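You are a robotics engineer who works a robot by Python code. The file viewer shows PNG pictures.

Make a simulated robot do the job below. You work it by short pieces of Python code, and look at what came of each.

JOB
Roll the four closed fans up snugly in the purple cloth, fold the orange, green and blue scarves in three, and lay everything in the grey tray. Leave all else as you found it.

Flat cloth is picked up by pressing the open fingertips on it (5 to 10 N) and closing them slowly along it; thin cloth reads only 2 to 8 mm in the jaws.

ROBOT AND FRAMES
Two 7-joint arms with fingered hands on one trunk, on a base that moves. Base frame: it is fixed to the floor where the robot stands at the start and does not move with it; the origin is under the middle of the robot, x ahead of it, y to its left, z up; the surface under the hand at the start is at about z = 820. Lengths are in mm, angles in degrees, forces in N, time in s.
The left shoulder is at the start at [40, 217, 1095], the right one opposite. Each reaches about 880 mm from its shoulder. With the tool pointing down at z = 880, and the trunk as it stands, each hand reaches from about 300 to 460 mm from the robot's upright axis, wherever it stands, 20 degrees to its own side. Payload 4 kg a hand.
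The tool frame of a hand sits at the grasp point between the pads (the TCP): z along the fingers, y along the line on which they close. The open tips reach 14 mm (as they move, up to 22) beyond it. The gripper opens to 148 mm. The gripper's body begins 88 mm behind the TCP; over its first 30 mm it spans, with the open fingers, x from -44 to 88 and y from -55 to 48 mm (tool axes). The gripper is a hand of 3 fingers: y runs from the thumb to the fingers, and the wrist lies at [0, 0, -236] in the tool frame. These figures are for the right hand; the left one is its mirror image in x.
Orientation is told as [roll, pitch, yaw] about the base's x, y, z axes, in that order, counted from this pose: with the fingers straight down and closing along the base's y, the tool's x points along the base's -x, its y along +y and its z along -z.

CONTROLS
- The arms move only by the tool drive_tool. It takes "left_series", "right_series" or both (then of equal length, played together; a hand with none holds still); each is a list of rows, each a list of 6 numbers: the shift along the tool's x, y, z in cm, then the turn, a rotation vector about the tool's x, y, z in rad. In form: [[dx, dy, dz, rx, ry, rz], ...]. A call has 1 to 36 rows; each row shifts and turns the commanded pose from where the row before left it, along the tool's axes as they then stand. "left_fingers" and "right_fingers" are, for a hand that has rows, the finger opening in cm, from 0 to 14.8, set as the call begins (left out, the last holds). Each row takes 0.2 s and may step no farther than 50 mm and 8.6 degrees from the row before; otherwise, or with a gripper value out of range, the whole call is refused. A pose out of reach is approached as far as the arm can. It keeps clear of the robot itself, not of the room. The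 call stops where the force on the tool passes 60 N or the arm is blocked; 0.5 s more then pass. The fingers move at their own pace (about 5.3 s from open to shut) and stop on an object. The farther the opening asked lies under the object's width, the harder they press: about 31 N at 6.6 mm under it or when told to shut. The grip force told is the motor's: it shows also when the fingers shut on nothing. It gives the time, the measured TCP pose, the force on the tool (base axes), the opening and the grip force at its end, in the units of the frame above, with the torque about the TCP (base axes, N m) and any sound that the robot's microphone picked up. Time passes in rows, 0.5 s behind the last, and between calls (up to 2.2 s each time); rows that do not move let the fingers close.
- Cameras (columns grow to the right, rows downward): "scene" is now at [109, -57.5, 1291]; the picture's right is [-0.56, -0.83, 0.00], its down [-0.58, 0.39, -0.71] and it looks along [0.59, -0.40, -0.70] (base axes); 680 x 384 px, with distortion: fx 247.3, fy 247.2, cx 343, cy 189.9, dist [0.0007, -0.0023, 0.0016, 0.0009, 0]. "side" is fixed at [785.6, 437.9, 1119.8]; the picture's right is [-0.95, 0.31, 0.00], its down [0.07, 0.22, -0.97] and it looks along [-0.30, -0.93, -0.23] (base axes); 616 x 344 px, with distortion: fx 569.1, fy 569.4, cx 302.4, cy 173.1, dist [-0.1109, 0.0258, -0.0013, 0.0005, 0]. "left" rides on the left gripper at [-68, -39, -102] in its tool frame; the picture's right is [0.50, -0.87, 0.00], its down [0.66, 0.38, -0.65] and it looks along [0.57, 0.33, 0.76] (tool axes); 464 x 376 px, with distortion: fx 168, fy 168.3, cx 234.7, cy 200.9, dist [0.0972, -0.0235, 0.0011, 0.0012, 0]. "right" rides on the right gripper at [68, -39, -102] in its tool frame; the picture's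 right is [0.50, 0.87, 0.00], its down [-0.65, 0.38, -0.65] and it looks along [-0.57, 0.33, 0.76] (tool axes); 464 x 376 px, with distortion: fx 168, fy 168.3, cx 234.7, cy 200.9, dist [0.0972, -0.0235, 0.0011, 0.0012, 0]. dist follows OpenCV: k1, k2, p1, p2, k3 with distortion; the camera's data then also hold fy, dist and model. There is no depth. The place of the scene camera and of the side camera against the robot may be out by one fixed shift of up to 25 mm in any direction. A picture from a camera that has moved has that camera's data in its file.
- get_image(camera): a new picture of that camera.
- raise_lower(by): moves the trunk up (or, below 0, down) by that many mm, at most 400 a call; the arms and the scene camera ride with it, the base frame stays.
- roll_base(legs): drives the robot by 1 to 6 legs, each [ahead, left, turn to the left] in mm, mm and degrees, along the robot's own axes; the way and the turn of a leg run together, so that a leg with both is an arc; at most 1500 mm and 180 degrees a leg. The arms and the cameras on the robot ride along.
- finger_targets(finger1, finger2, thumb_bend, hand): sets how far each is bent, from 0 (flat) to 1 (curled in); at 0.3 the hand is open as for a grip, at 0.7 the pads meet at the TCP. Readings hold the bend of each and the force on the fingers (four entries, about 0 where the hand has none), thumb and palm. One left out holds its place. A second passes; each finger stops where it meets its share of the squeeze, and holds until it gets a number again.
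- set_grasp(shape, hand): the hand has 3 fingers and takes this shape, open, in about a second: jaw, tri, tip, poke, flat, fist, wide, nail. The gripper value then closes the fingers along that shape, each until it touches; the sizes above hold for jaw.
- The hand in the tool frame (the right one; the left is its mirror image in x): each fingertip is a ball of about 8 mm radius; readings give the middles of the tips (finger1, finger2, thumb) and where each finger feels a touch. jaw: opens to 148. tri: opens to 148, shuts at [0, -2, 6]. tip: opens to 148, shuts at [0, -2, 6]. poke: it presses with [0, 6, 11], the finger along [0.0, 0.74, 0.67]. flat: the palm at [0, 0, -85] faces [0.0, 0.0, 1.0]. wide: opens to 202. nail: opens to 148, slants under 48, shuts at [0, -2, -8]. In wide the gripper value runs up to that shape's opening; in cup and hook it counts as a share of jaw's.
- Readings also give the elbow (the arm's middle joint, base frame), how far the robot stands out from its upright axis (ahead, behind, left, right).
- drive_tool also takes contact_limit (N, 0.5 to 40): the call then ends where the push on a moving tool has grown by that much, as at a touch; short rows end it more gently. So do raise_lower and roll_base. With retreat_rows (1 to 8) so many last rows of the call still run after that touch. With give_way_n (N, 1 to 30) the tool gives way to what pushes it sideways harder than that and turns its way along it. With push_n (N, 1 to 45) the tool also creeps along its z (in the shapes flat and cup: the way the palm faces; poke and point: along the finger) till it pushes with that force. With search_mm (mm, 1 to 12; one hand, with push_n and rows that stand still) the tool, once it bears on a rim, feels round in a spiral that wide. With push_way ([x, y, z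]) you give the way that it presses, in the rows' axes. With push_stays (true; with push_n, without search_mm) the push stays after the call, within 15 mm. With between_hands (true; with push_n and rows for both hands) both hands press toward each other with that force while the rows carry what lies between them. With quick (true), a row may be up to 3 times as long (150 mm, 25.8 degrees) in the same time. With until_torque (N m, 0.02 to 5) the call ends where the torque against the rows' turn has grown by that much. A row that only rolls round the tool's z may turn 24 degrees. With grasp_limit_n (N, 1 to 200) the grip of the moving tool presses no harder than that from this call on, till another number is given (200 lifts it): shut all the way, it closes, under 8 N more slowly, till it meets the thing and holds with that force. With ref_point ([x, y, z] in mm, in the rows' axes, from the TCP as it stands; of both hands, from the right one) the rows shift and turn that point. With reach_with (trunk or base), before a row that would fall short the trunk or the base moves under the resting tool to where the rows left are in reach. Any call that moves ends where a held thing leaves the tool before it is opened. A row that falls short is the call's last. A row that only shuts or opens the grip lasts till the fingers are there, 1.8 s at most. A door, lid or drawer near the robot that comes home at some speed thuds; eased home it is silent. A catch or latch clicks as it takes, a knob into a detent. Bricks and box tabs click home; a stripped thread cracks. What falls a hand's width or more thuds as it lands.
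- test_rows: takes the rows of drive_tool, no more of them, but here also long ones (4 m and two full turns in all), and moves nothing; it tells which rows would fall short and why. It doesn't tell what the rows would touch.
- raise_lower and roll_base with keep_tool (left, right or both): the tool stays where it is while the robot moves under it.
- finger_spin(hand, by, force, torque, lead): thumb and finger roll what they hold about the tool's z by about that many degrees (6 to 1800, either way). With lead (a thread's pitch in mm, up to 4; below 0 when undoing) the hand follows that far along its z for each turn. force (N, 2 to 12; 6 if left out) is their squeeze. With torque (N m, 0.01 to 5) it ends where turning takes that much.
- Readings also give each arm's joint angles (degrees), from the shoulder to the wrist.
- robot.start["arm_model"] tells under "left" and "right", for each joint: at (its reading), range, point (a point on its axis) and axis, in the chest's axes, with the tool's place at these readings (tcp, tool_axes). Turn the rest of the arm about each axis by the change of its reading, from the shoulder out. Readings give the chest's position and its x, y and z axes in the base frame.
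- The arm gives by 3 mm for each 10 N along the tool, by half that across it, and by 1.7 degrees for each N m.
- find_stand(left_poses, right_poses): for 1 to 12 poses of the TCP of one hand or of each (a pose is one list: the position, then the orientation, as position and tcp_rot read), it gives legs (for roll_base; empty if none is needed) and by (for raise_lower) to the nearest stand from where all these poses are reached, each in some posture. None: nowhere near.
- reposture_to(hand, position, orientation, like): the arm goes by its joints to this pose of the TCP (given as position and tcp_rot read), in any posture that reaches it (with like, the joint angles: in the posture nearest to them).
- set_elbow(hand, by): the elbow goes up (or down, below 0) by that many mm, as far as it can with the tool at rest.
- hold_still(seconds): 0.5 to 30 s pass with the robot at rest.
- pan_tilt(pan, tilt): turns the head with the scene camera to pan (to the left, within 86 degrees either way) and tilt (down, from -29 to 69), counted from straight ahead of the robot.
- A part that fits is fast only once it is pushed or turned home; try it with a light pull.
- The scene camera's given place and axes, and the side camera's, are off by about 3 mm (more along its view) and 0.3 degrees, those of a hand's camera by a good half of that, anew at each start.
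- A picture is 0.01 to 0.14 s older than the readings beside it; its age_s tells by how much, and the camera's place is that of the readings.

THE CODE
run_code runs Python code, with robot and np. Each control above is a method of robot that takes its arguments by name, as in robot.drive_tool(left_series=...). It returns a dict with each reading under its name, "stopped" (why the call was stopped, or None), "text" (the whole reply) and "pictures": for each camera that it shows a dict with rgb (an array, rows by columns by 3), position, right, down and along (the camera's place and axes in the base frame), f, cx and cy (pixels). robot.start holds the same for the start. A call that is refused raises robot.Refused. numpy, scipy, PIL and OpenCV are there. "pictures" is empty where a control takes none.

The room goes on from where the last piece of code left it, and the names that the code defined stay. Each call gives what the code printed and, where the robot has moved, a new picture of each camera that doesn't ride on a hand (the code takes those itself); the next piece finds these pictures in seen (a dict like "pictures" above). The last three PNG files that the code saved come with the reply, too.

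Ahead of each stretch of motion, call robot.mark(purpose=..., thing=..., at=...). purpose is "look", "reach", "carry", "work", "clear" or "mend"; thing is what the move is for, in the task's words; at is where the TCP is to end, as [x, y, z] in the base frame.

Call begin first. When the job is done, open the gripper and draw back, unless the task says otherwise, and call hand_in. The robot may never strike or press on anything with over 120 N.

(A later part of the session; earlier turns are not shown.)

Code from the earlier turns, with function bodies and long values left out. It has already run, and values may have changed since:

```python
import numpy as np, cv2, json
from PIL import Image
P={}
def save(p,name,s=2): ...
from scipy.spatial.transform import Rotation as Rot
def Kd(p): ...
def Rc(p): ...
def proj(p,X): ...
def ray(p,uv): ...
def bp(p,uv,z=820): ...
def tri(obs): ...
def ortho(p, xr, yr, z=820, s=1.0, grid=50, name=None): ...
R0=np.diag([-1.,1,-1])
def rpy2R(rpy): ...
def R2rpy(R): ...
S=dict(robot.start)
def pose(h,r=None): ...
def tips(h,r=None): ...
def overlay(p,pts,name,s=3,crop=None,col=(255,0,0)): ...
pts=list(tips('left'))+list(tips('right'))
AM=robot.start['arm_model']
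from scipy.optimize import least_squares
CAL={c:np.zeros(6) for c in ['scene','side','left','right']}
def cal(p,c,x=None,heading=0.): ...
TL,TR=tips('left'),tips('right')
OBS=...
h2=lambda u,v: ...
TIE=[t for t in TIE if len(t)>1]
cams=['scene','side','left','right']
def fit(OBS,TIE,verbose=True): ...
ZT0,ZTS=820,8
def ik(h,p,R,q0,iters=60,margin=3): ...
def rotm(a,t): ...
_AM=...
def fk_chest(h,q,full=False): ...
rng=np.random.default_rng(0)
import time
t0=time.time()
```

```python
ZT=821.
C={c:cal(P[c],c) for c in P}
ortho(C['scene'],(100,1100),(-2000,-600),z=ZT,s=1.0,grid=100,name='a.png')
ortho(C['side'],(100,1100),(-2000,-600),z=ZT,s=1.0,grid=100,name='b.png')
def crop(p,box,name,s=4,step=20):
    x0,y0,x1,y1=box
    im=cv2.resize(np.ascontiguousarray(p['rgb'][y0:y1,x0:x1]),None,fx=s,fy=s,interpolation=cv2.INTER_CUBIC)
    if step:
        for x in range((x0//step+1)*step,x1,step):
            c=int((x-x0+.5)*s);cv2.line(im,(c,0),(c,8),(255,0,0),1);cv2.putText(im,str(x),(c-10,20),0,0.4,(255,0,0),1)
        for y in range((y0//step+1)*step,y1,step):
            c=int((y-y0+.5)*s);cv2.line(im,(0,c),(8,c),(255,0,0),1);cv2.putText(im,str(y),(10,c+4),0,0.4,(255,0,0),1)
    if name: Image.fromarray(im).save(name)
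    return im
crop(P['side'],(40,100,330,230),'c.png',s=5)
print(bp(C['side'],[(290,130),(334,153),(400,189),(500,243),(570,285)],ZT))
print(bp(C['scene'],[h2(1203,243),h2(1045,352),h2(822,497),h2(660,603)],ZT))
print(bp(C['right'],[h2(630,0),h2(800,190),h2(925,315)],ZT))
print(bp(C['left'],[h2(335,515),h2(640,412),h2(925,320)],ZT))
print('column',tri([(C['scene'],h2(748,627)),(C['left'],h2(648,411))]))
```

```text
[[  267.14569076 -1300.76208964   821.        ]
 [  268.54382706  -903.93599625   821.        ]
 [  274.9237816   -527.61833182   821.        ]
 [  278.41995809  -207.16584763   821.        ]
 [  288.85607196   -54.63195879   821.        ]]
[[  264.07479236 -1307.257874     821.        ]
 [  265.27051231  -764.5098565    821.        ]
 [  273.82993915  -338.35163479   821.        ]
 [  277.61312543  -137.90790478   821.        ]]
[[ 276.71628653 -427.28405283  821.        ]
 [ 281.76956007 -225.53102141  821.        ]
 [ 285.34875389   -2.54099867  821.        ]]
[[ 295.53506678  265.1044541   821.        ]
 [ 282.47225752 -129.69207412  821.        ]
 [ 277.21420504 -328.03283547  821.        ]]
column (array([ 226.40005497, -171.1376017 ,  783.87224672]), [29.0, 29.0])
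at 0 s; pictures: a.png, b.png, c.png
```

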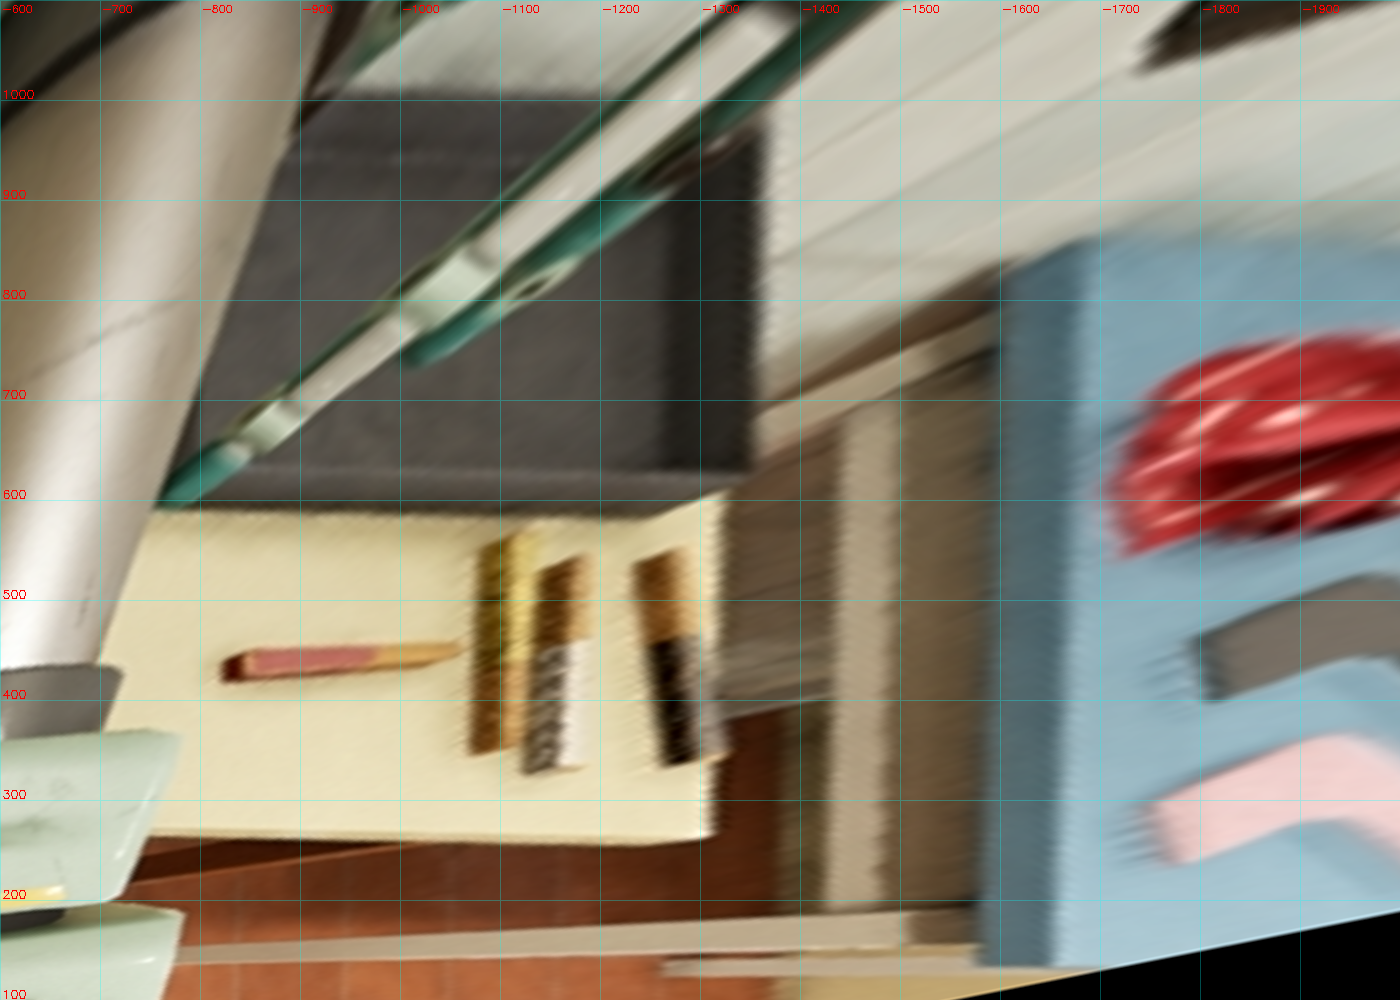

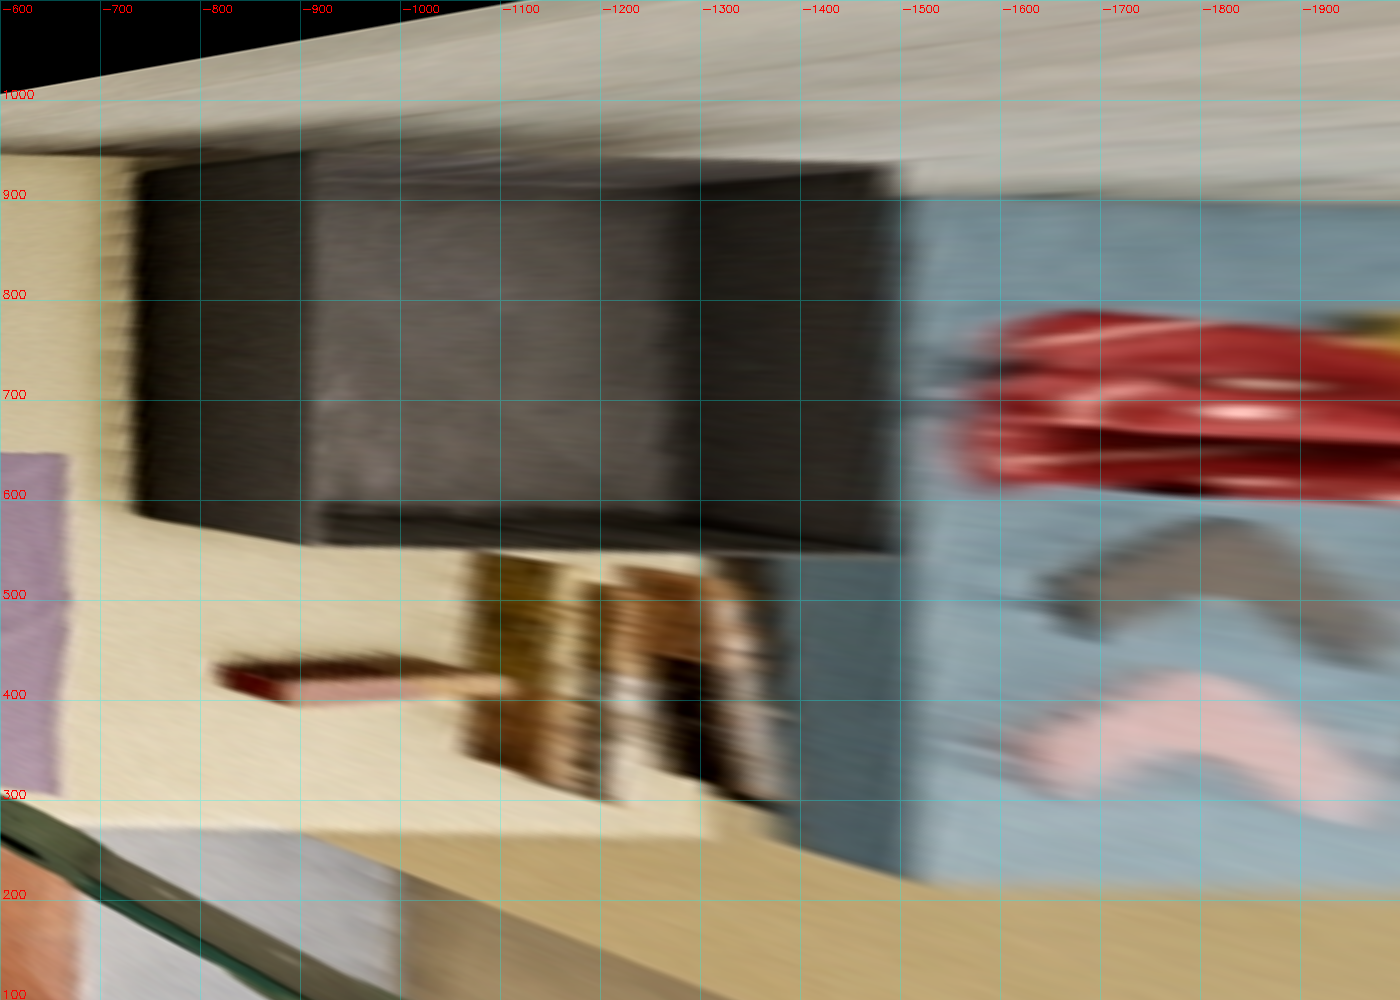

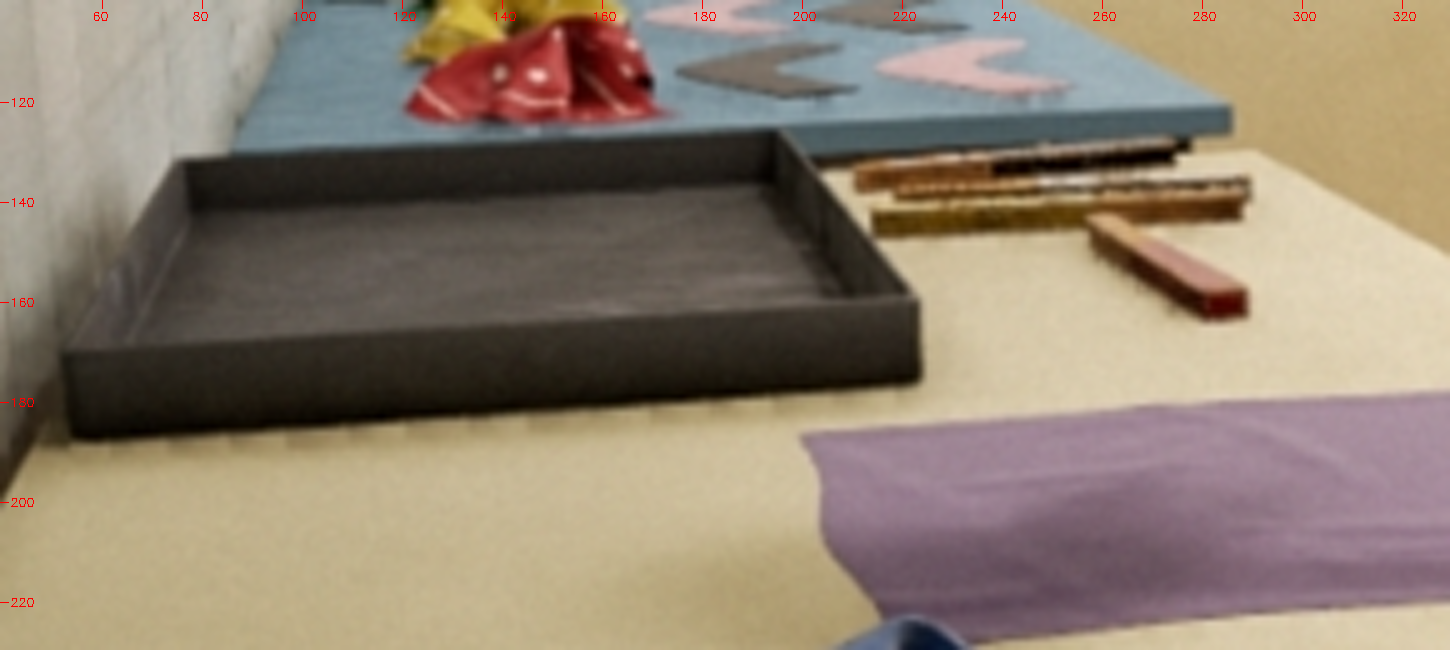

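```python
from scipy.spatial.transform import Slerp
from scipy.interpolate import CubicSpline, PchipInterpolator
LOG=[]
def upd(r,show=True):
    for k,v in r.items():
        if k not in('pictures',): S[k]=v
    LOG.append({k:v for k,v in r.items() if k!='pictures'})
    if show: st(r)
    return r
def st(r=None):
    r=r or S
    print('t',r.get('clock'),'stopped:',r.get('stopped'),'base',S['robot x, y, heading'],'chest',S['chest position'])
    for h in('left','right'):
        print(' ',h,S[h+'_position'],S[h+'_tcp_rot'],'F',S[h+'_ft_force'],'gap',S[h+'_finger_gap'],'g',S[h+'_gripper_force'],'q',np.round(S[h+'_joint angles']).astype(int).tolist())
def pic(c):
    r=robot.get_image(camera=c); p=r['pictures'][c]; P[c]=p
    q=cal(p,c); C[c]=q; return q
def asR(o): 
    o=np.asarray(o,float); return o if o.shape==(3,3) else rpy2R(o)
def rows_from(p0,R0_,poses):
    rows=[];p=np.array(p0,float);R=R0_
    for q,Q in poses:
        rows.append([float(v) for v in np.r_[R.T@(q-p)/10,Rot.from_matrix(R.T@Q).as_rotvec()]]);p=q;R=Q
    return rows
def dense(p0,R0_,way,rnd=40):
    # polyline with rounded corners; way = [(pos,ori or None),...]
    ps=[np.array(p0,float)];Rs=[R0_]
    for w in way:
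        ps.append(np.array(w[0],float));Rs.append(Rs[-1] if w[1] is None else asR(w[1]))
    L=[max(np.linalg.norm(ps[i+1]-ps[i]),5.5*np.degrees(Rot.from_matrix(Rs[i].T@Rs[i+1]).magnitude()),1e-3) for i in range(len(ps)-1)]
    s=np.r_[0,np.cumsum(L)];ps=np.array(ps)
    sl=Slerp(s,Rot.from_matrix(np.array(Rs)))
    def f(t):
        t=min(max(t,0),s[-1]);p=np.array([np.interp(t,s,ps[:,k]) for k in range(3)]);R=sl(t).as_matrix()
        for i in range(1,len(s)-1):
            r=min(rnd,L[i-1]/2,L[i]/2)
            if r>0 and abs(t-s[i])<r:
                u=(t-s[i]+r)/(2*r);a=ps[i]+(ps[i-1]-ps[i])*r/L[i-1];b=ps[i]+(ps[i+1]-ps[i])*r/L[i]
                p=(1-u)**2*a+2*u*(1-u)*ps[i]+u*u*b
        return p,R
    return f,s[-1]
def prof(n,e0=2,e1=2):
    w=np.ones(n)
    for i in range(n): w[i]=min(1,(i+1)/(e0+.5) if e0 else 1,(n-i)/(e1+.5) if e1 else 1)
    return np.cumsum(w)/w.sum()
def plan(left=None,right=None,v=42,rnd=40,n=None,e0=1,e1=2,start=None):
    F={}
    for h,w in(('left',left),('right',right)):
        if w is not None:
            p0,R0_=start[h] if start else pose(h); F[h]=dense(p0,R0_,w,rnd)
    Lm=max(f[1] for f in F.values())
    if n is None:
        n=1
        while Lm*np.diff(np.r_[0,prof(n,e0,e1)]).max()>v: n+=1
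    u=prof(n,e0,e1)
    return {h:[f(t*L) for t in u] for h,(f,L) in F.items()}
def series(pl,start=None): return {h+'_series':rows_from(*(start[h] if start else pose(h)),ps) for h,ps in pl.items()}
def test(pl):
    r=robot.test_rows(**series(pl)); return r['text']
def run(pl,lf=None,rf=None,hold=0,show=True,**kw):
    a=series(pl)
    for k in a: a[k]+= [[0.]*6]*hold
    n=len(next(iter(a.values())))
    for i in range(0,n,36):
        b={k:v[i:i+36] for k,v in a.items()}
        if i==0 and lf is not None: b['left_fingers']=lf/10
        if i==0 and rf is not None: b['right_fingers']=rf/10
        r=upd(robot.drive_tool(**b,**kw),show=False)
        if r['stopped']: break
    if show: st(r)
    for h,ps in pl.items():
        p,R=pose(h);e=p-ps[-1][0];a_=np.degrees(Rot.from_matrix(R.T@ps[-1][1]).magnitude())
        if show or np.linalg.norm(e)>5: print('   err',h,np.round(e,1),round(a_,1),'rows',n)
    return r
def base_to(x,y,hd=None,**kw):
    X,Y,H=S['robot x, y, heading'];c,s=np.cos(np.radians(H)),np.sin(np.radians(H))
    dx,dy=x-X,y-Y;dh=0 if hd is None else hd-H
    a=np.radians(H+dh/2);c,s=np.cos(a),np.sin(a)
    return upd(robot.roll_base(legs=[[float(c*dx+s*dy),float(-s*dx+c*dy),float(dh)]],**kw))
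def mark(purpose,thing,at): robot.mark(purpose=purpose,thing=thing,at=[round(float(v),1) for v in at])
mark('reach','closed fans',[430,-456,1260])
r=upd(robot.raise_lower(by=190)); print(r['text'])
pl=plan(left=[([440,330,1080],[0,0,0])])
print(test(pl))
```

```text
t 2.8 stopped: None base [0.2, 1.2, 0.2] chest [6.1, -1.4, 1283.8]
  left [498.0, -59.6, 1157.1] [0.1, 0.2, 0.0] F [-0.3, 0.0, -0.3] gap 148.0 g 0.2 q [108, 2, -96, 78, -106, 108, -50]
  right [429.9, -456.5, 1250.1] [0.1, 0.0, 0.0] F [0.5, 0.2, -0.4] gap 148.0 g 0.1 q [107, -8, 74, 92, 21, 136, -50]
clock: 2.8
left_position: [498.0, -59.6, 1157.1]
left_tcp_rot: [0.1, 0.2, 0.0]
left_ft_force: [-0.3, 0.0, -0.3]
left_wrist_torque: [0.01, -0.05, -0.02]
left_finger_gap: 148.0
left_gripper_force: 0.2
left_shape: jaw
left_bend: [0.3, 0.3, 0.3]
left_finger forces: [0.1, 0.0, 0.0, 0.0, 0.0, 0.0]
left_fingertips: [[-71.1, 41.6, 5.8], [71.2, 41.0, 5.1], [-0.7, -82.3, 6.0]]
left_joint angles: [107.7, 2.3, -96.2, 77.9, -106.0, 107.5, -49.9]
left_elbow: [390.0, 202.0, 1393.0]
right_position: [429.9, -456.5, 1250.1]
right_tcp_rot: [0.1, 0.0, 0.0]
right_ft_force: [0.5, 0.2, -0.4]
right_wrist_torque: [-0.02, 0.09, -0.02]
right_finger_gap: 148.0
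right_gripper_force: 0.1
right_shape: jaw
right_bend: [0.3, 0.3, 0.3]
right_finger forces: [0.0, 0.1, 0.1, 0.0, 0.0, 0.0]
right_fingertips: [[70.7, 41.6, 6.1], [-71.2, 40.7, 5.7], [0.3, -82.3, 6.0]]
right_joint angles: [107.1, -8.2, 74.4, 91.6, 20.9, 136.1, -49.5]
right_elbow: [387.0, -193.0, 1400.0]
trunk travel left (down, up): [-455.0, 51.0]
robot x, y, heading: [0.2, 1.2, 0.2]
stands out: [590.0, 280.0, 280.0, 550.0]
chest position: [6.1, -1.4, 1283.8]
chest axes: [[1.0, 0.0, -0.0048], [0.0, 1.0, 0.0011], [0.0048, -0.0011, 1.0]]
head pan, tilt: [-34.2, 44.3]
every row is in reach
left fingertips at the last pose, as now bent (base frame): [[509.0, 372.0, 1076.0], [367.0, 372.0, 1075.0], [438.0, 249.0, 1076.0]]
at 3 s; pictures: scene, side
```

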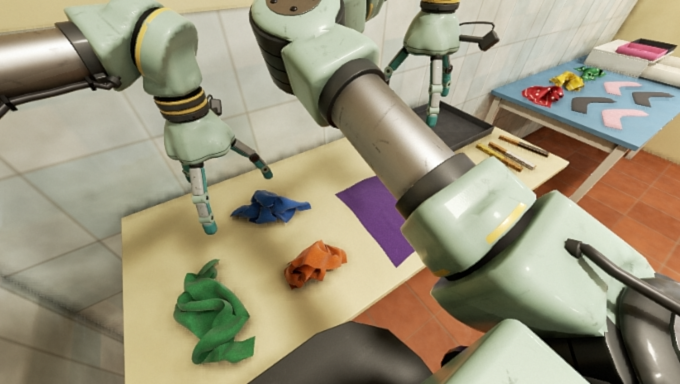

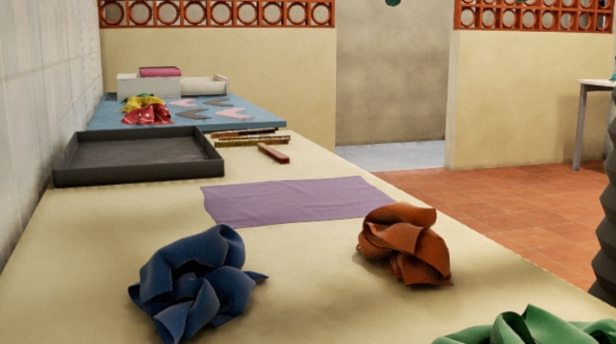

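```python
OLD={'scene0':C['scene'],'right0':C['right'],'left0':C['left']}
pic('scene');OLD['scene1']=C['scene']
mark('reach','closed fans',[420,-560,1200])
pl=plan(left=[([420,420,1100],[0,0,0])],right=[([400,-540,1100],[0,0,0])])
print(test(pl))
run(pl)
mark('reach','closed fans',[385,-1180,1100])
r=base_to(-10,-640,-1.0); print(r['text'][-300:])
r=upd(robot.pan_tilt(pan=-8,tilt=55))
pic('scene');pic('right')
ortho(C['scene'],(200,1000),(-1400,0),z=ZT,s=1.0,grid=100,name='a.png')
save(C['right'],'b.png')
```

```text
every row is in reach
left fingertips at the last pose, as now bent (base frame): [[489.0, 462.0, 1095.0], [347.0, 462.0, 1095.0], [418.0, 339.0, 1096.0]]
right fingertips at the last pose, as now bent (base frame): [[328.0, -498.0, 1097.0], [470.0, -498.0, 1098.0], [399.0, -621.0, 1098.0]]
t 6.7 stopped: None base [0.2, 1.2, 0.2] chest [5.3, 0.8, 1283.2]
  left [417.9, 420.5, 1100.9] [-0.2, -0.1, 0.0] F [0.0, 0.4, 0.0] gap 148.0 g 0.0 q [116, 72, -113, 109, -117, 109, -90]
  right [399.5, -538.5, 1103.7] [0.0, 0.0, 0.0] F [0.5, -0.2, 0.0] gap 148.0 g 0.1 q [88, 3, 77, 95, 44, 129, -55]
   err left [-2.1  0.5  0.9] 0.2 rows 13
   err right [-0.5  1.5  3.7] 0.0 rows 13
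t 10.7 stopped: None base [-15.4, -650.3, -1.7] chest [-10.7, -645.8, 1283.2]
  left [415.2, -239.5, 1101.0] [-0.3, -0.1, -1.8] F [0.0, 0.1, 0.1] gap 148.0 g 0.0 q [117, 72, -113, 109, -117, 109, -90]
  right [366.0, -1197.5, 1104.7] [0.0, 0.0, -1.8] F [0.2, -0.5, -0.3] gap 148.0 g 0.1 q [88, 3, 77, 95, 44, 129, -55]
8.0, 1280.0]
trunk travel left (down, up): [-454.0, 52.0]
robot x, y, heading: [-15.4, -650.3, -1.7]
stands out: [510.0, 280.0, 630.0, 630.0]
chest position: [-10.7, -645.8, 1283.2]
chest axes: [[0.9995, -0.0316, -0.004], [0.0316, 0.9995, -0.0021], [0.0041, 0.002, 1.0]]
head pan, tilt: [-34.2, 44.3]
t 12.0 stopped: None base [-15.4, -650.5, -1.7] chest [-10.6, -647.8, 1283.2]
  left [415.3, -241.3, 1101.6] [-0.2, -0.1, -1.8] F [-0.1, 0.1, -0.1] gap 148.0 g 0.0 q [117, 72, -113, 109, -117, 109, -90]
  right [366.0, -1199.4, 1103.8] [0.0, 0.0, -1.8] F [0.0, -0.1, -0.1] gap 148.0 g 0.1 q [88, 3, 77, 95, 44, 129, -55]
at 12 s; pictures: scene, side, a.png, b.png
```

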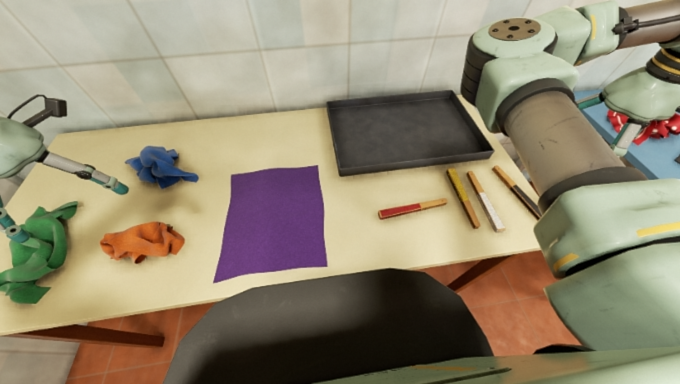

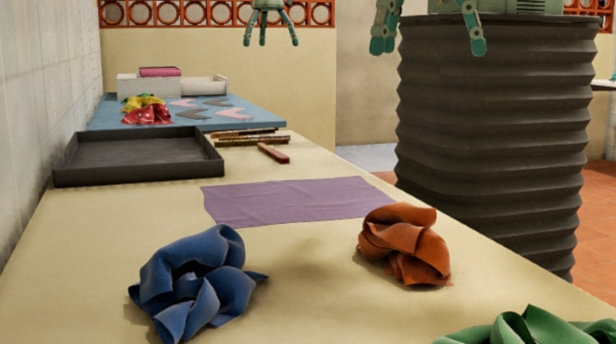

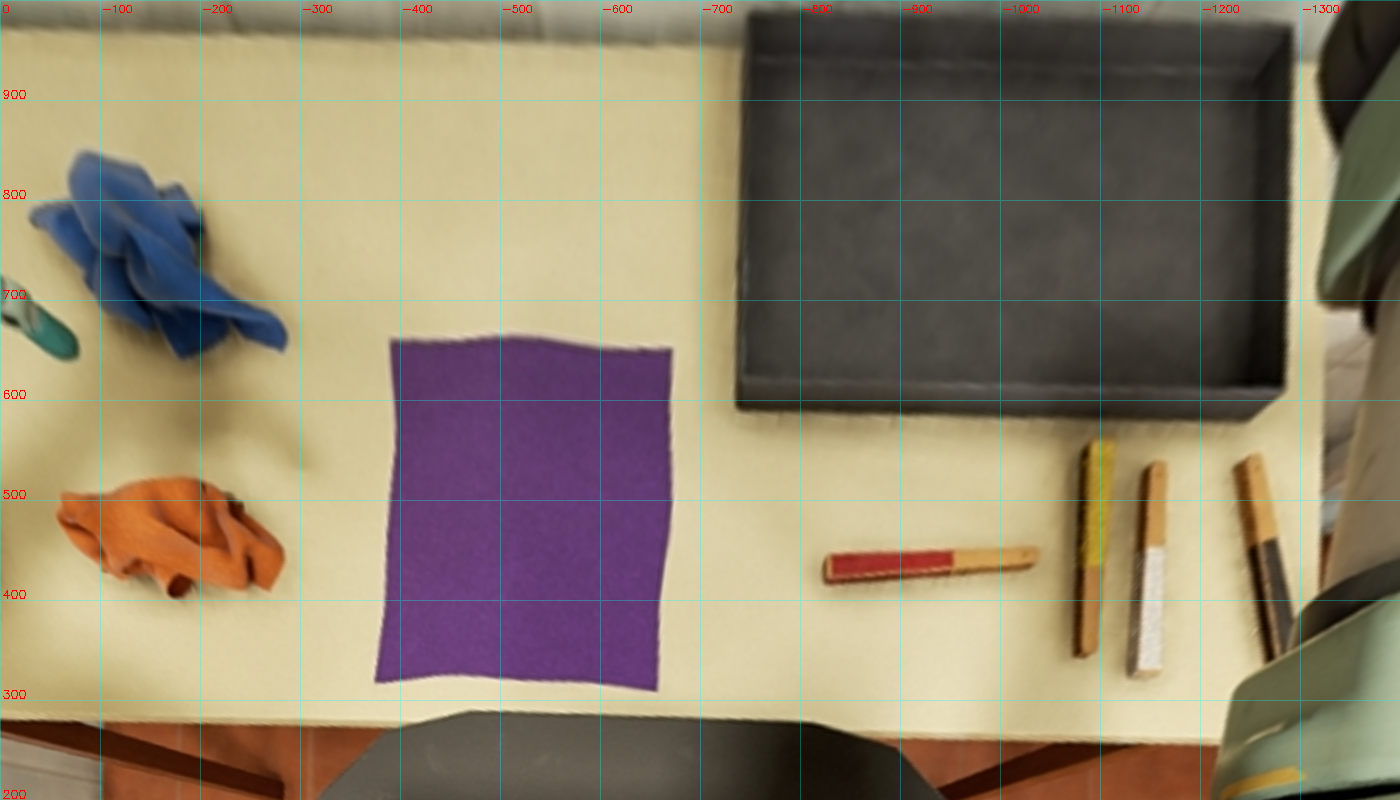

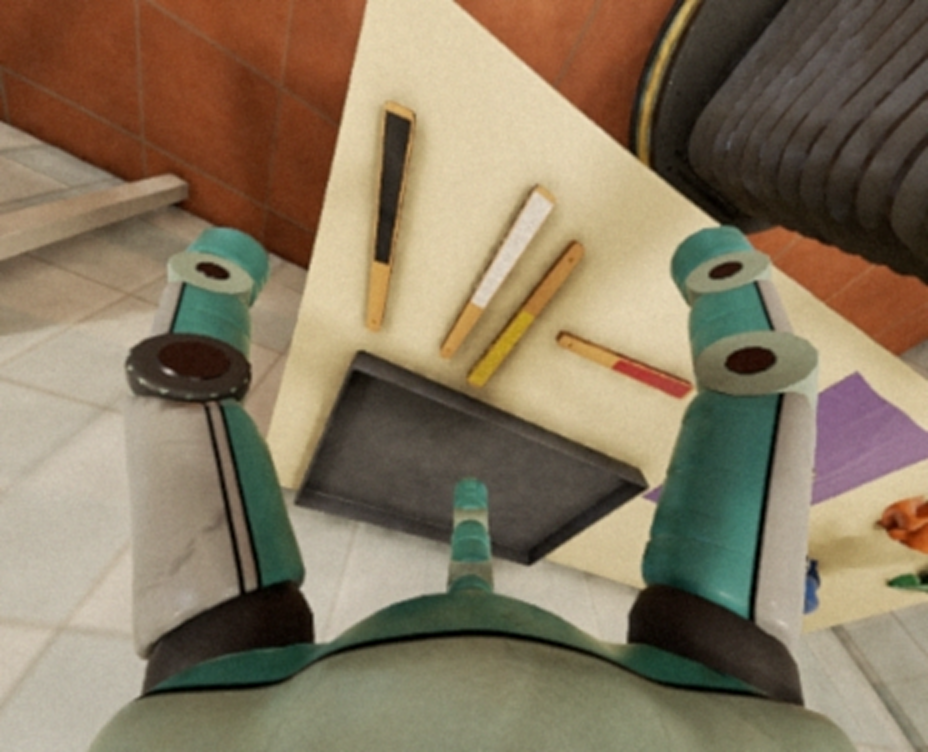

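```python
OLD['scene2']=C['scene'];OLD['right2']=C['right']
a=ortho(C['scene'],(280,620),(-1320,-780),z=ZT+17,s=2.2,grid=50,name='a.png')
b=ortho(C['right'],(280,620),(-1320,-780),z=ZT+17,s=2.2,grid=50,name='b.png')
crop(pic('side'),(200,115,310,175),'c.png',s=12,step=10)
```

```text
at 12 s; pictures: a.png, b.png, c.png
```

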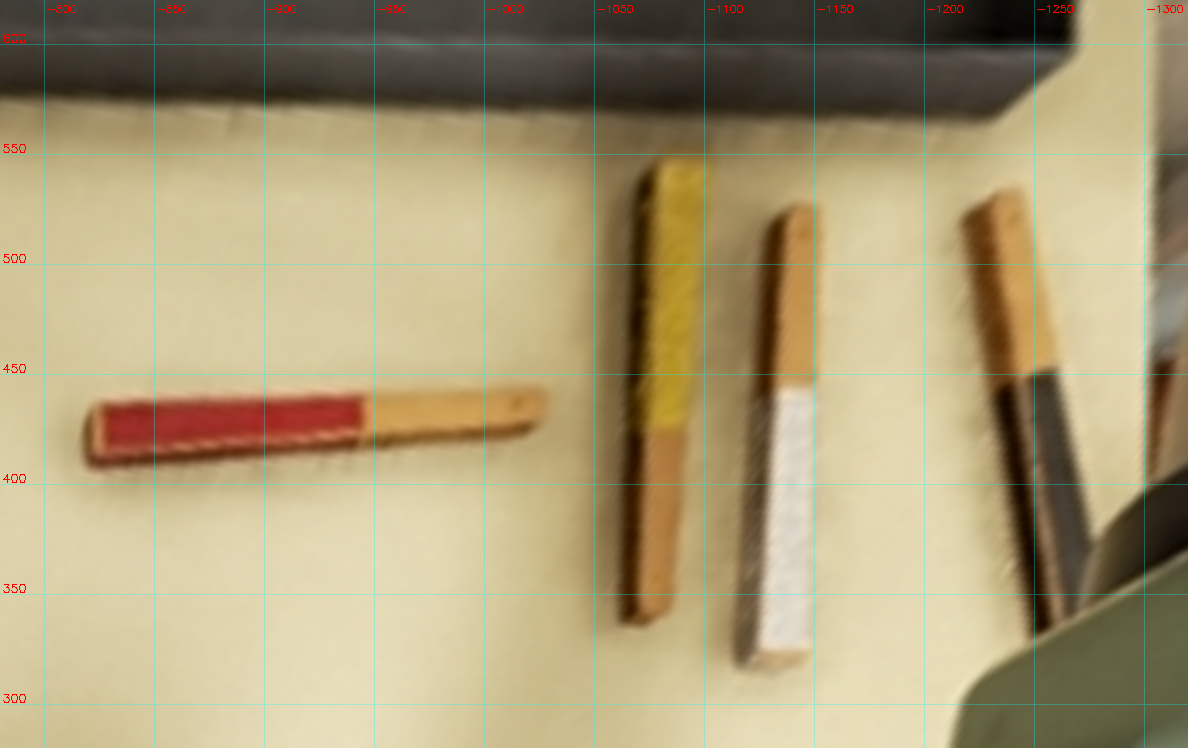

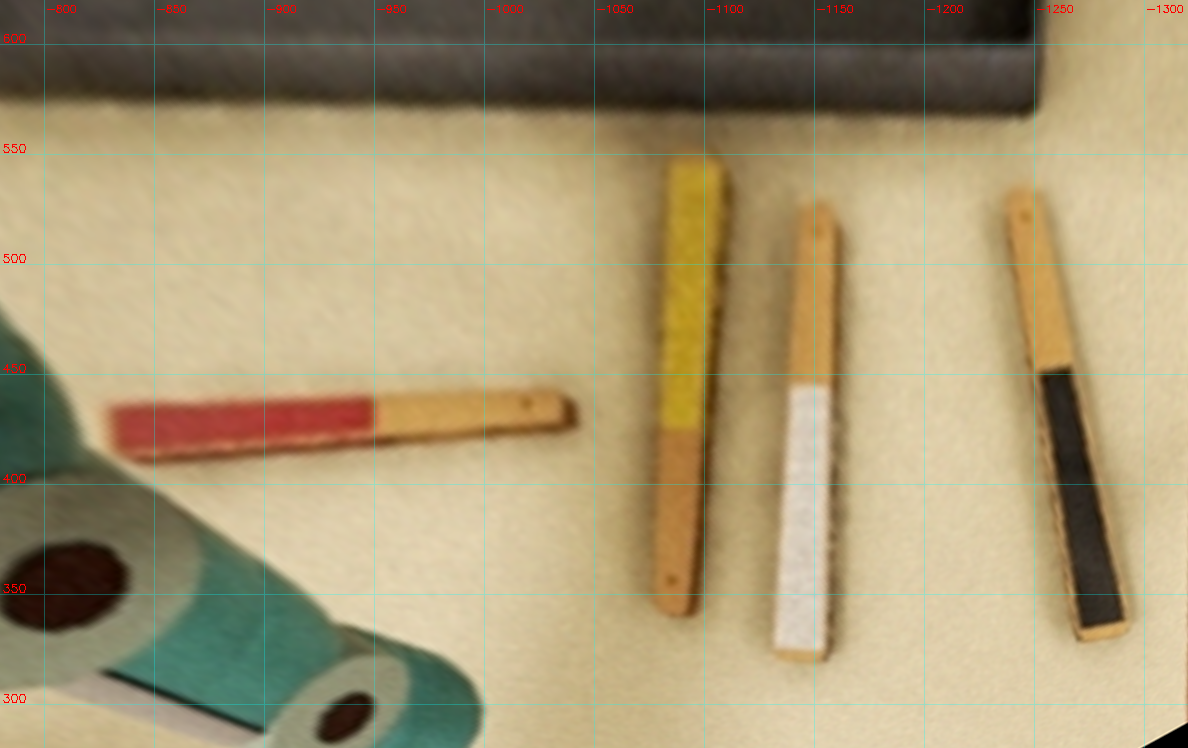

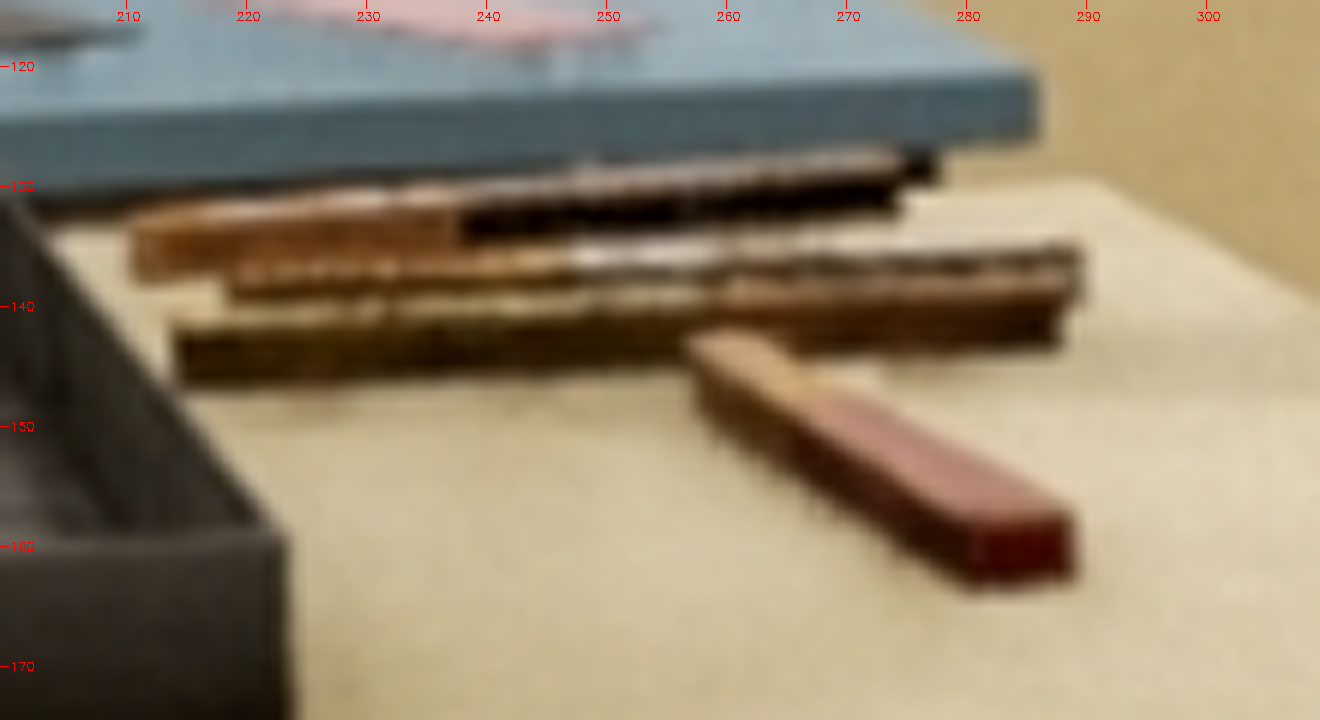

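```python
def tipz(g): return 14+8*(1-((g-74)/74)**2)
yaw=-2.5
c=np.array([436,-1116.5]);ty=np.array([-np.sin(np.radians(yaw)),np.cos(np.radians(yaw))])
g=c+18*ty
for yw in(-91,89):
    print(yw,test(plan(right=[([*g,840],[0,0,yaw]),([*g,900],None),([545,-527,900],[0,0,yw]),([545,-527,842],None)],v=48)))
mark('reach','yellow and white fans',[*g,842])
run(plan(right=[([*g,885],[0,0,yaw])]),rf=128)
print(S['right_fingertips'])
pic('right');pic('scene')
save(C['right'],'a.png')
ortho(C['right'],(280,620),(-1320,-780),z=ZT+13,s=2.2,grid=50,name='b.png')
print(tips('right'))
```

```text
-91 right hand would fall short: row 13, 14, 15, 16, 17, 18, 19, 20 (row 13: joint 2, 3 at its end (1 is at the shoulder); short by 36.0 mm and 5.0 degrees; the last pose is in reach with the trunk moved by -50.0 mm; with reach_with the robot looks for a place from which the rows are in reach)
right fingertips at the last pose, as now bent (base frame): [[587.0, -456.0, 837.0], [584.0, -598.0, 837.0], [463.0, -525.0, 837.0]]
89 right hand would fall short: row 13, 14, 15, 16, 17, 18, 19 (row 13: joint 2, 3 at its end (1 is at the shoulder); short by 36.0 mm and 6.0 degrees; the last pose is in reach with the trunk moved by -50.0 mm; with reach_with the robot looks for a place from which the rows are in reach)
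right fingertips at the last pose, as now bent (base frame): [[503.0, -597.0, 837.0], [505.0, -455.0, 837.0], [627.0, -528.0, 837.0]]
t 14.2 stopped: None base [-15.4, -650.5, -1.7] chest [-10.6, -647.2, 1283.2]
  left [415.3, -241.0, 1101.5] [-0.2, -0.1, -1.8] F [-0.2, 0.2, -0.2] gap 148.0 g 0.1 q [117, 72, -113, 109, -117, 109, -90]
  right [436.6, -1097.6, 885.3] [-0.1, 0.2, -2.4] F [0.2, -0.4, 0.0] gap 127.8 g 0.1 q [55, -9, 69, 90, 80, 127, -24]
   err right [-0.2  0.9  0.3] 0.2 rows 8
[[62.3, 36.0, 5.4], [-61.5, 36.3, 5.5], [0.0, -72.5, 5.4]]
[[  375.84310139 -1059.03141355   880.05467727]
 [  499.54595897 -1063.91601119   879.52201179]
 [  433.54523341 -1170.04494052   880.02657666]]
at 14 s; pictures: scene, side, a.png, b.png
```

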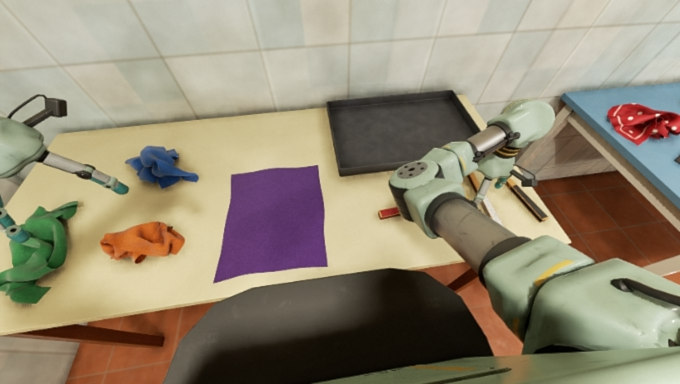

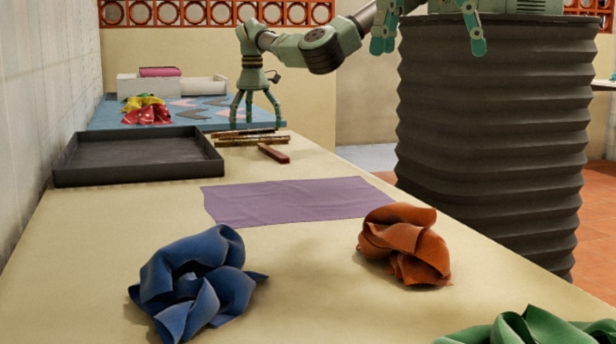

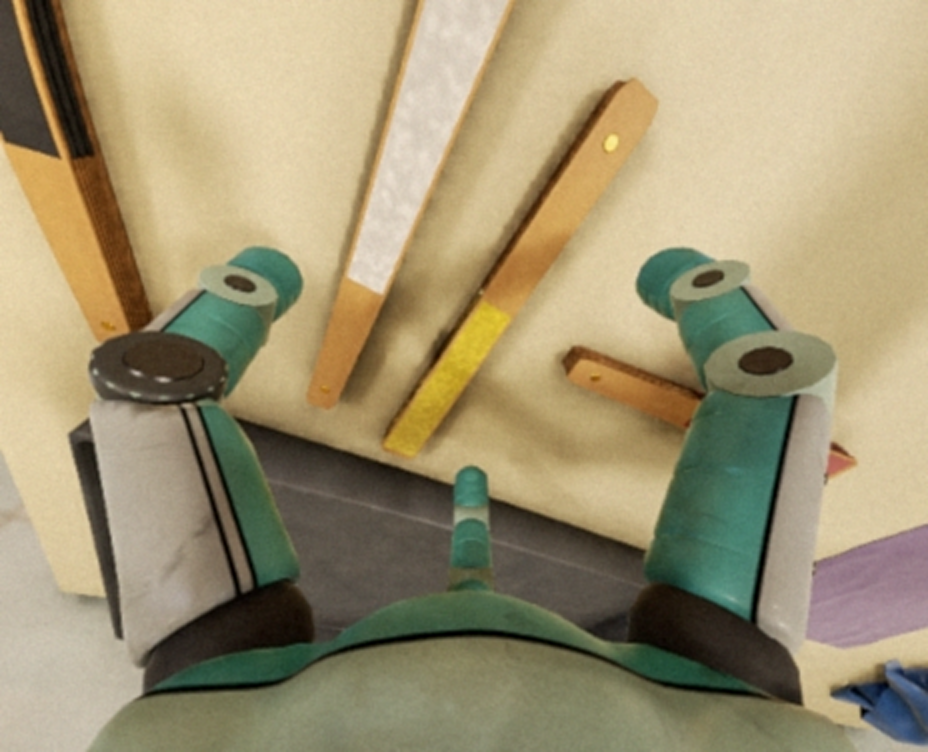

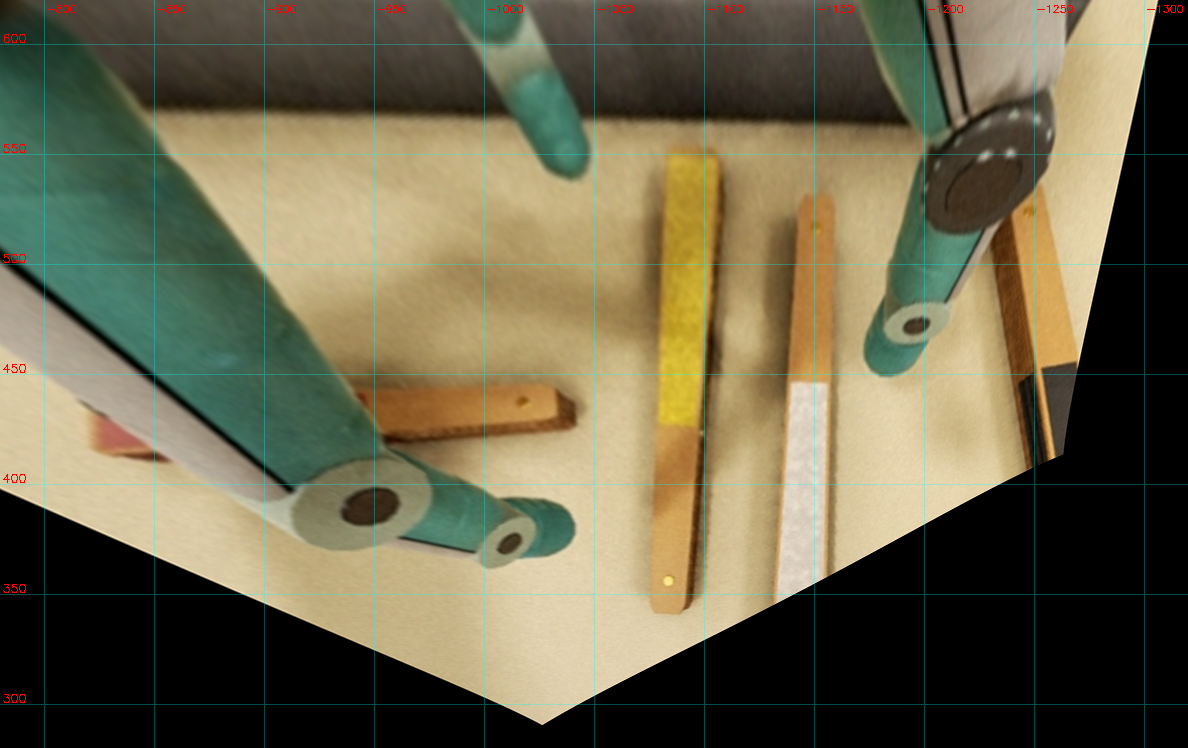

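```python
def chestT():
    return np.array(S['chest position'],float),np.array(S['chest axes'],float).T
def ikw(h,p,o,q0,base=None,cz=None,**k):
    cp,cR=chestT()
    if base is not None:
        cR=Rot.from_euler('z',base[2],degrees=True).as_matrix();cp=np.r_[base[0]+5,base[1],cp[2]]
    if cz is not None: cp=np.r_[cp[:2],cz]
    return ik(h,cR.T@(np.array(p,float)-cp),cR.T@asR(o),q0,**k)
qB=np.array([110,60,-110,95,-110,105,0.])
for cz in [1150,1283]:
  for z in [835,1000]:
    print('chest z',cz,'z',z,'   y=',list(range(200,-701,-100)))
    for x in [650,600,500,400,300]:
        row=''
        for y in range(200,-701,-100):
            best=None
            for k in range(3):
                q0=qB+(rng.normal(size=7)*20 if k else 0)
                rg=np.array(AM['right']['range']);q0=np.clip(q0,rg[:,0]+4,rg[:,1]-4)
                q,e=ik('right',np.array([x-5,y,z-cz]),rpy2R([0,0,0]),q0,iters=40)
                if e<3e-3: best=q;break
            row+=' %5d'%best[6] if best is not None else '     .'
        print(x,row)
print(ikw('right',[436,-1098,835],[0,0,0],qB),ikw('right',[434,-1262,835],[0,0,10],qB))
```

```text
chest z 1150 z 835    y= [200, 100, 0, -100, -200, -300, -400, -500, -600, -700]
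650      .     .     .    93    89    78    56     .     .     .
600      .     .   111   109   102    92    76    53     .     .
500      .   133   134   130   121   109    94    75    53     .
400    148   152   152   147   137   122   104    84    64    38
300    164   169   169   164     .   133   110    86    65    44
chest z 1150 z 1000    y= [200, 100, 0, -100, -200, -300, -400, -500, -600, -700]
650      .     .     .    85    80    68    46     .     .     .
600      .     .   103   101    94    82    66    43     .     .
500      .   127   127   122   112    98    82    63    41     .
400    143   148   147   141   128   110    90    68    47    24
300    163   168   169   162     .   121    91    62    36    18
chest z 1283 z 835    y= [200, 100, 0, -100, -200, -300, -400, -500, -600, -700]
650      .     .     .     .    74     .     .     .     .     .
600      .     .   104   107   101    90    72     .     .     .
500      .   130   132   130   123   112    97    77    46     .
400    144   149   149   146   139   127   112    92    67    29
300    159   163   163   159   152   140   124   102    77    45
chest z 1283 z 1000    y= [200, 100, 0, -100, -200, -300, -400, -500, -600, -700]
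650      .     .     .    93    88    77    57     .     .     .
600      .     .   110   108   102    91    75    53     .     .
500      .   133   133   129   120   107    92    74    52     .
400    147   152   152   146   136   120   102    82    61    37
300    165   169   169   165     .     .   106    82    61    40
(array([  71.27311205,   59.39879665, -102.74696082,   82.69226506,
       -116.13157378,   70.90241097,   94.67426419]), np.float64(4.1143212962312914e-05)) (array([  69.67129497,   58.40126328, -104.39632786,   46.70060427,
        -94.27898431,   70.39559732,   44.30573194]), np.float64(3.400383752730613e-05))
at 14 s; pictures: none, as the robot has not moved
```

```python
qa,e=ikw('right',[436,-1098,1010],[0,0,-2.5],S['right_joint angles']);qb,e2=ikw('right',[436,-1098,960],[0,0,-2.5],[80,60,-105,90,-112,85,90])
print(np.round(qa),e,np.round(qb),e2)
cp,cR=chestT()
for t in np.linspace(0,1,9):
    Pq,Rq,pts,_=fk_chest('right',qa+(qb-qa)*t,True);print(np.round(cp+cR@Pq),np.round(cR@Rq[:,2],2),np.round(cp+cR@pts[3]),np.round(cp+cR@pts[5]))
```

```text
[ 72. -11.  72.  95.  57. 134. -39.] 6.824837780550418e-05 [  88.   66. -104.   94. -117.   88.   93.] 0.00031601307178299
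[  436. -1098.  1010.] [ 0.  0. -1.] [ 367. -836. 1178.] [  436. -1098.  1246.]
[  338. -1210.  1180.] [-0.37 -0.44 -0.82] [ 373. -891. 1200.] [  425. -1105.  1372.]
[  235. -1196.  1374.] [-0.76 -0.52 -0.39] [ 369. -943. 1222.] [  413. -1073.  1465.]
[  182. -1062.  1512.] [-0.98 -0.18 -0.  ] [ 358. -990. 1241.] [  414. -1020.  1513.]
[ 214. -884. 1535.] [-0.92  0.37  0.1 ] [  340. -1035.  1256.] [ 431. -972. 1512.]
[ 314. -766. 1437.] [-0.61  0.78 -0.13] [  313. -1078.  1266.] [ 459. -950. 1467.]
[ 423. -775. 1266.] [-0.24  0.81 -0.53] [  279. -1119.  1272.] [ 481. -966. 1390.]
[ 474. -906. 1089.] [-0.02  0.48 -0.87] [  236. -1157.  1274.] [  478. -1020.  1295.]
[  436. -1098.   960.] [ 0.  0. -1.] [  183. -1190.  1273.] [  436. -1098.  1196.]
at 14 s; pictures: none, as the robot has not moved
```

```python
mark('reach','yellow and white fans',[436,-1098,940])
run(plan(right=[([436,-1098,990],None)]))
try:
    r=upd(robot.reposture_to(hand='right',position=[436,-1098,950],orientation=[0,0,-2.5],like=[float(v) for v in qb]))
    print(r['text'][:200])
except robot.Refused as e: print('refused',e)
```

```text
t 15.5 stopped: None base [-15.4, -650.5, -1.7] chest [-10.5, -647.2, 1283.2]
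  left [415.4, -241.1, 1101.5] [-0.2, -0.1, -1.8] F [0.0, 0.3, -0.1] gap 148.0 g 0.1 q [117, 72, -113, 109, -117, 109, -90]
  right [436.1, -1098.4, 989.9] [-0.1, 0.1, -2.3] F [0.6, 0.0, -0.4] gap 127.8 g 0.1 q [70, -11, 73, 96, 61, 132, -37]
   err right [ 0.1 -0.4 -0.1] 0.1 rows 4
t 24.4 stopped: None base [-15.4, -650.5, -1.7] chest [-11.3, -648.7, 1282.3]
  left [415.3, -242.1, 1102.0] [-0.2, -0.1, -1.8] F [0.2, 0.0, 0.0] gap 148.0 g 0.1 q [117, 72, -113, 109, -117, 109, -90]
  right [435.5, -1098.3, 950.1] [0.2, 0.3, -2.6] F [0.7, 0.0, 0.1] gap 127.8 g 0.1 q [85, 66, -100, 94, -120, 89, 93]
clock: 24.4
left_position: [415.3, -242.1, 1102.0]
left_tcp_rot: [-0.2, -0.1, -1.8]
left_ft_force: [0.2, 0.0, 0.0]
left_wrist_torque: [-0.01, 0.04, 0.0]
left_finger_gap: 148.0
left_gripper_force: 0.1
at 24 s; pictures: scene, side
```

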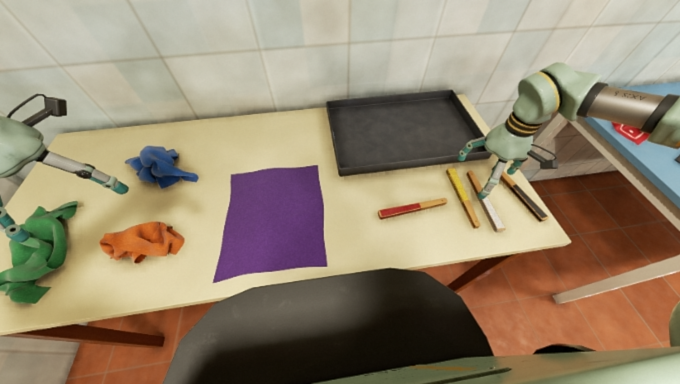

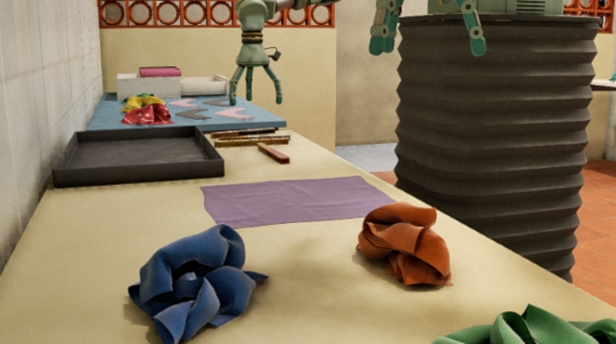

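```python
mark('reach','yellow and white fans',[436,-1100,837])
run(plan(right=[([436,-1100,846],[0,0,-2.5])]),show=False)
r=run(plan(right=[([436,-1100,828],[0,0,-2.5])],v=2.5,e0=0,e1=0),contact_limit=3)
print(S['right_finger forces'],tips('right'))
```

```text
t 28.9 stopped: stopped in row 8 (right hand): the force on the tool changed by as much as was asked; the commanded pose now lies on the row's line, as far along as the tool got base [-15.4, -650.5, -1.7] chest [-11.0, -648.6, 1283.1]
  left [415.6, -242.1, 1101.7] [-0.2, -0.1, -1.8] F [-0.1, 0.3, 0.0] gap 148.0 g 0.0 q [116, 72, -113, 109, -117, 109, -90]
  right [437.0, -1099.5, 834.7] [0.0, 0.0, -2.3] F [0.8, 0.0, 0.6] gap 128.0 g 0.0 q [71, 60, -101, 84, -118, 72, 98]
   err right [1.  0.5 6.7] 0.2 rows 8
[0.9, 0.1, 0.0, 0.1, 0.0, 0.1] [[  374.78000885 -1061.37228435   828.4       ]
 [  499.90723937 -1065.6973487    829.2       ]
 [  434.09044504 -1171.94159365   829.3       ]]
at 29 s; pictures: scene, side
```

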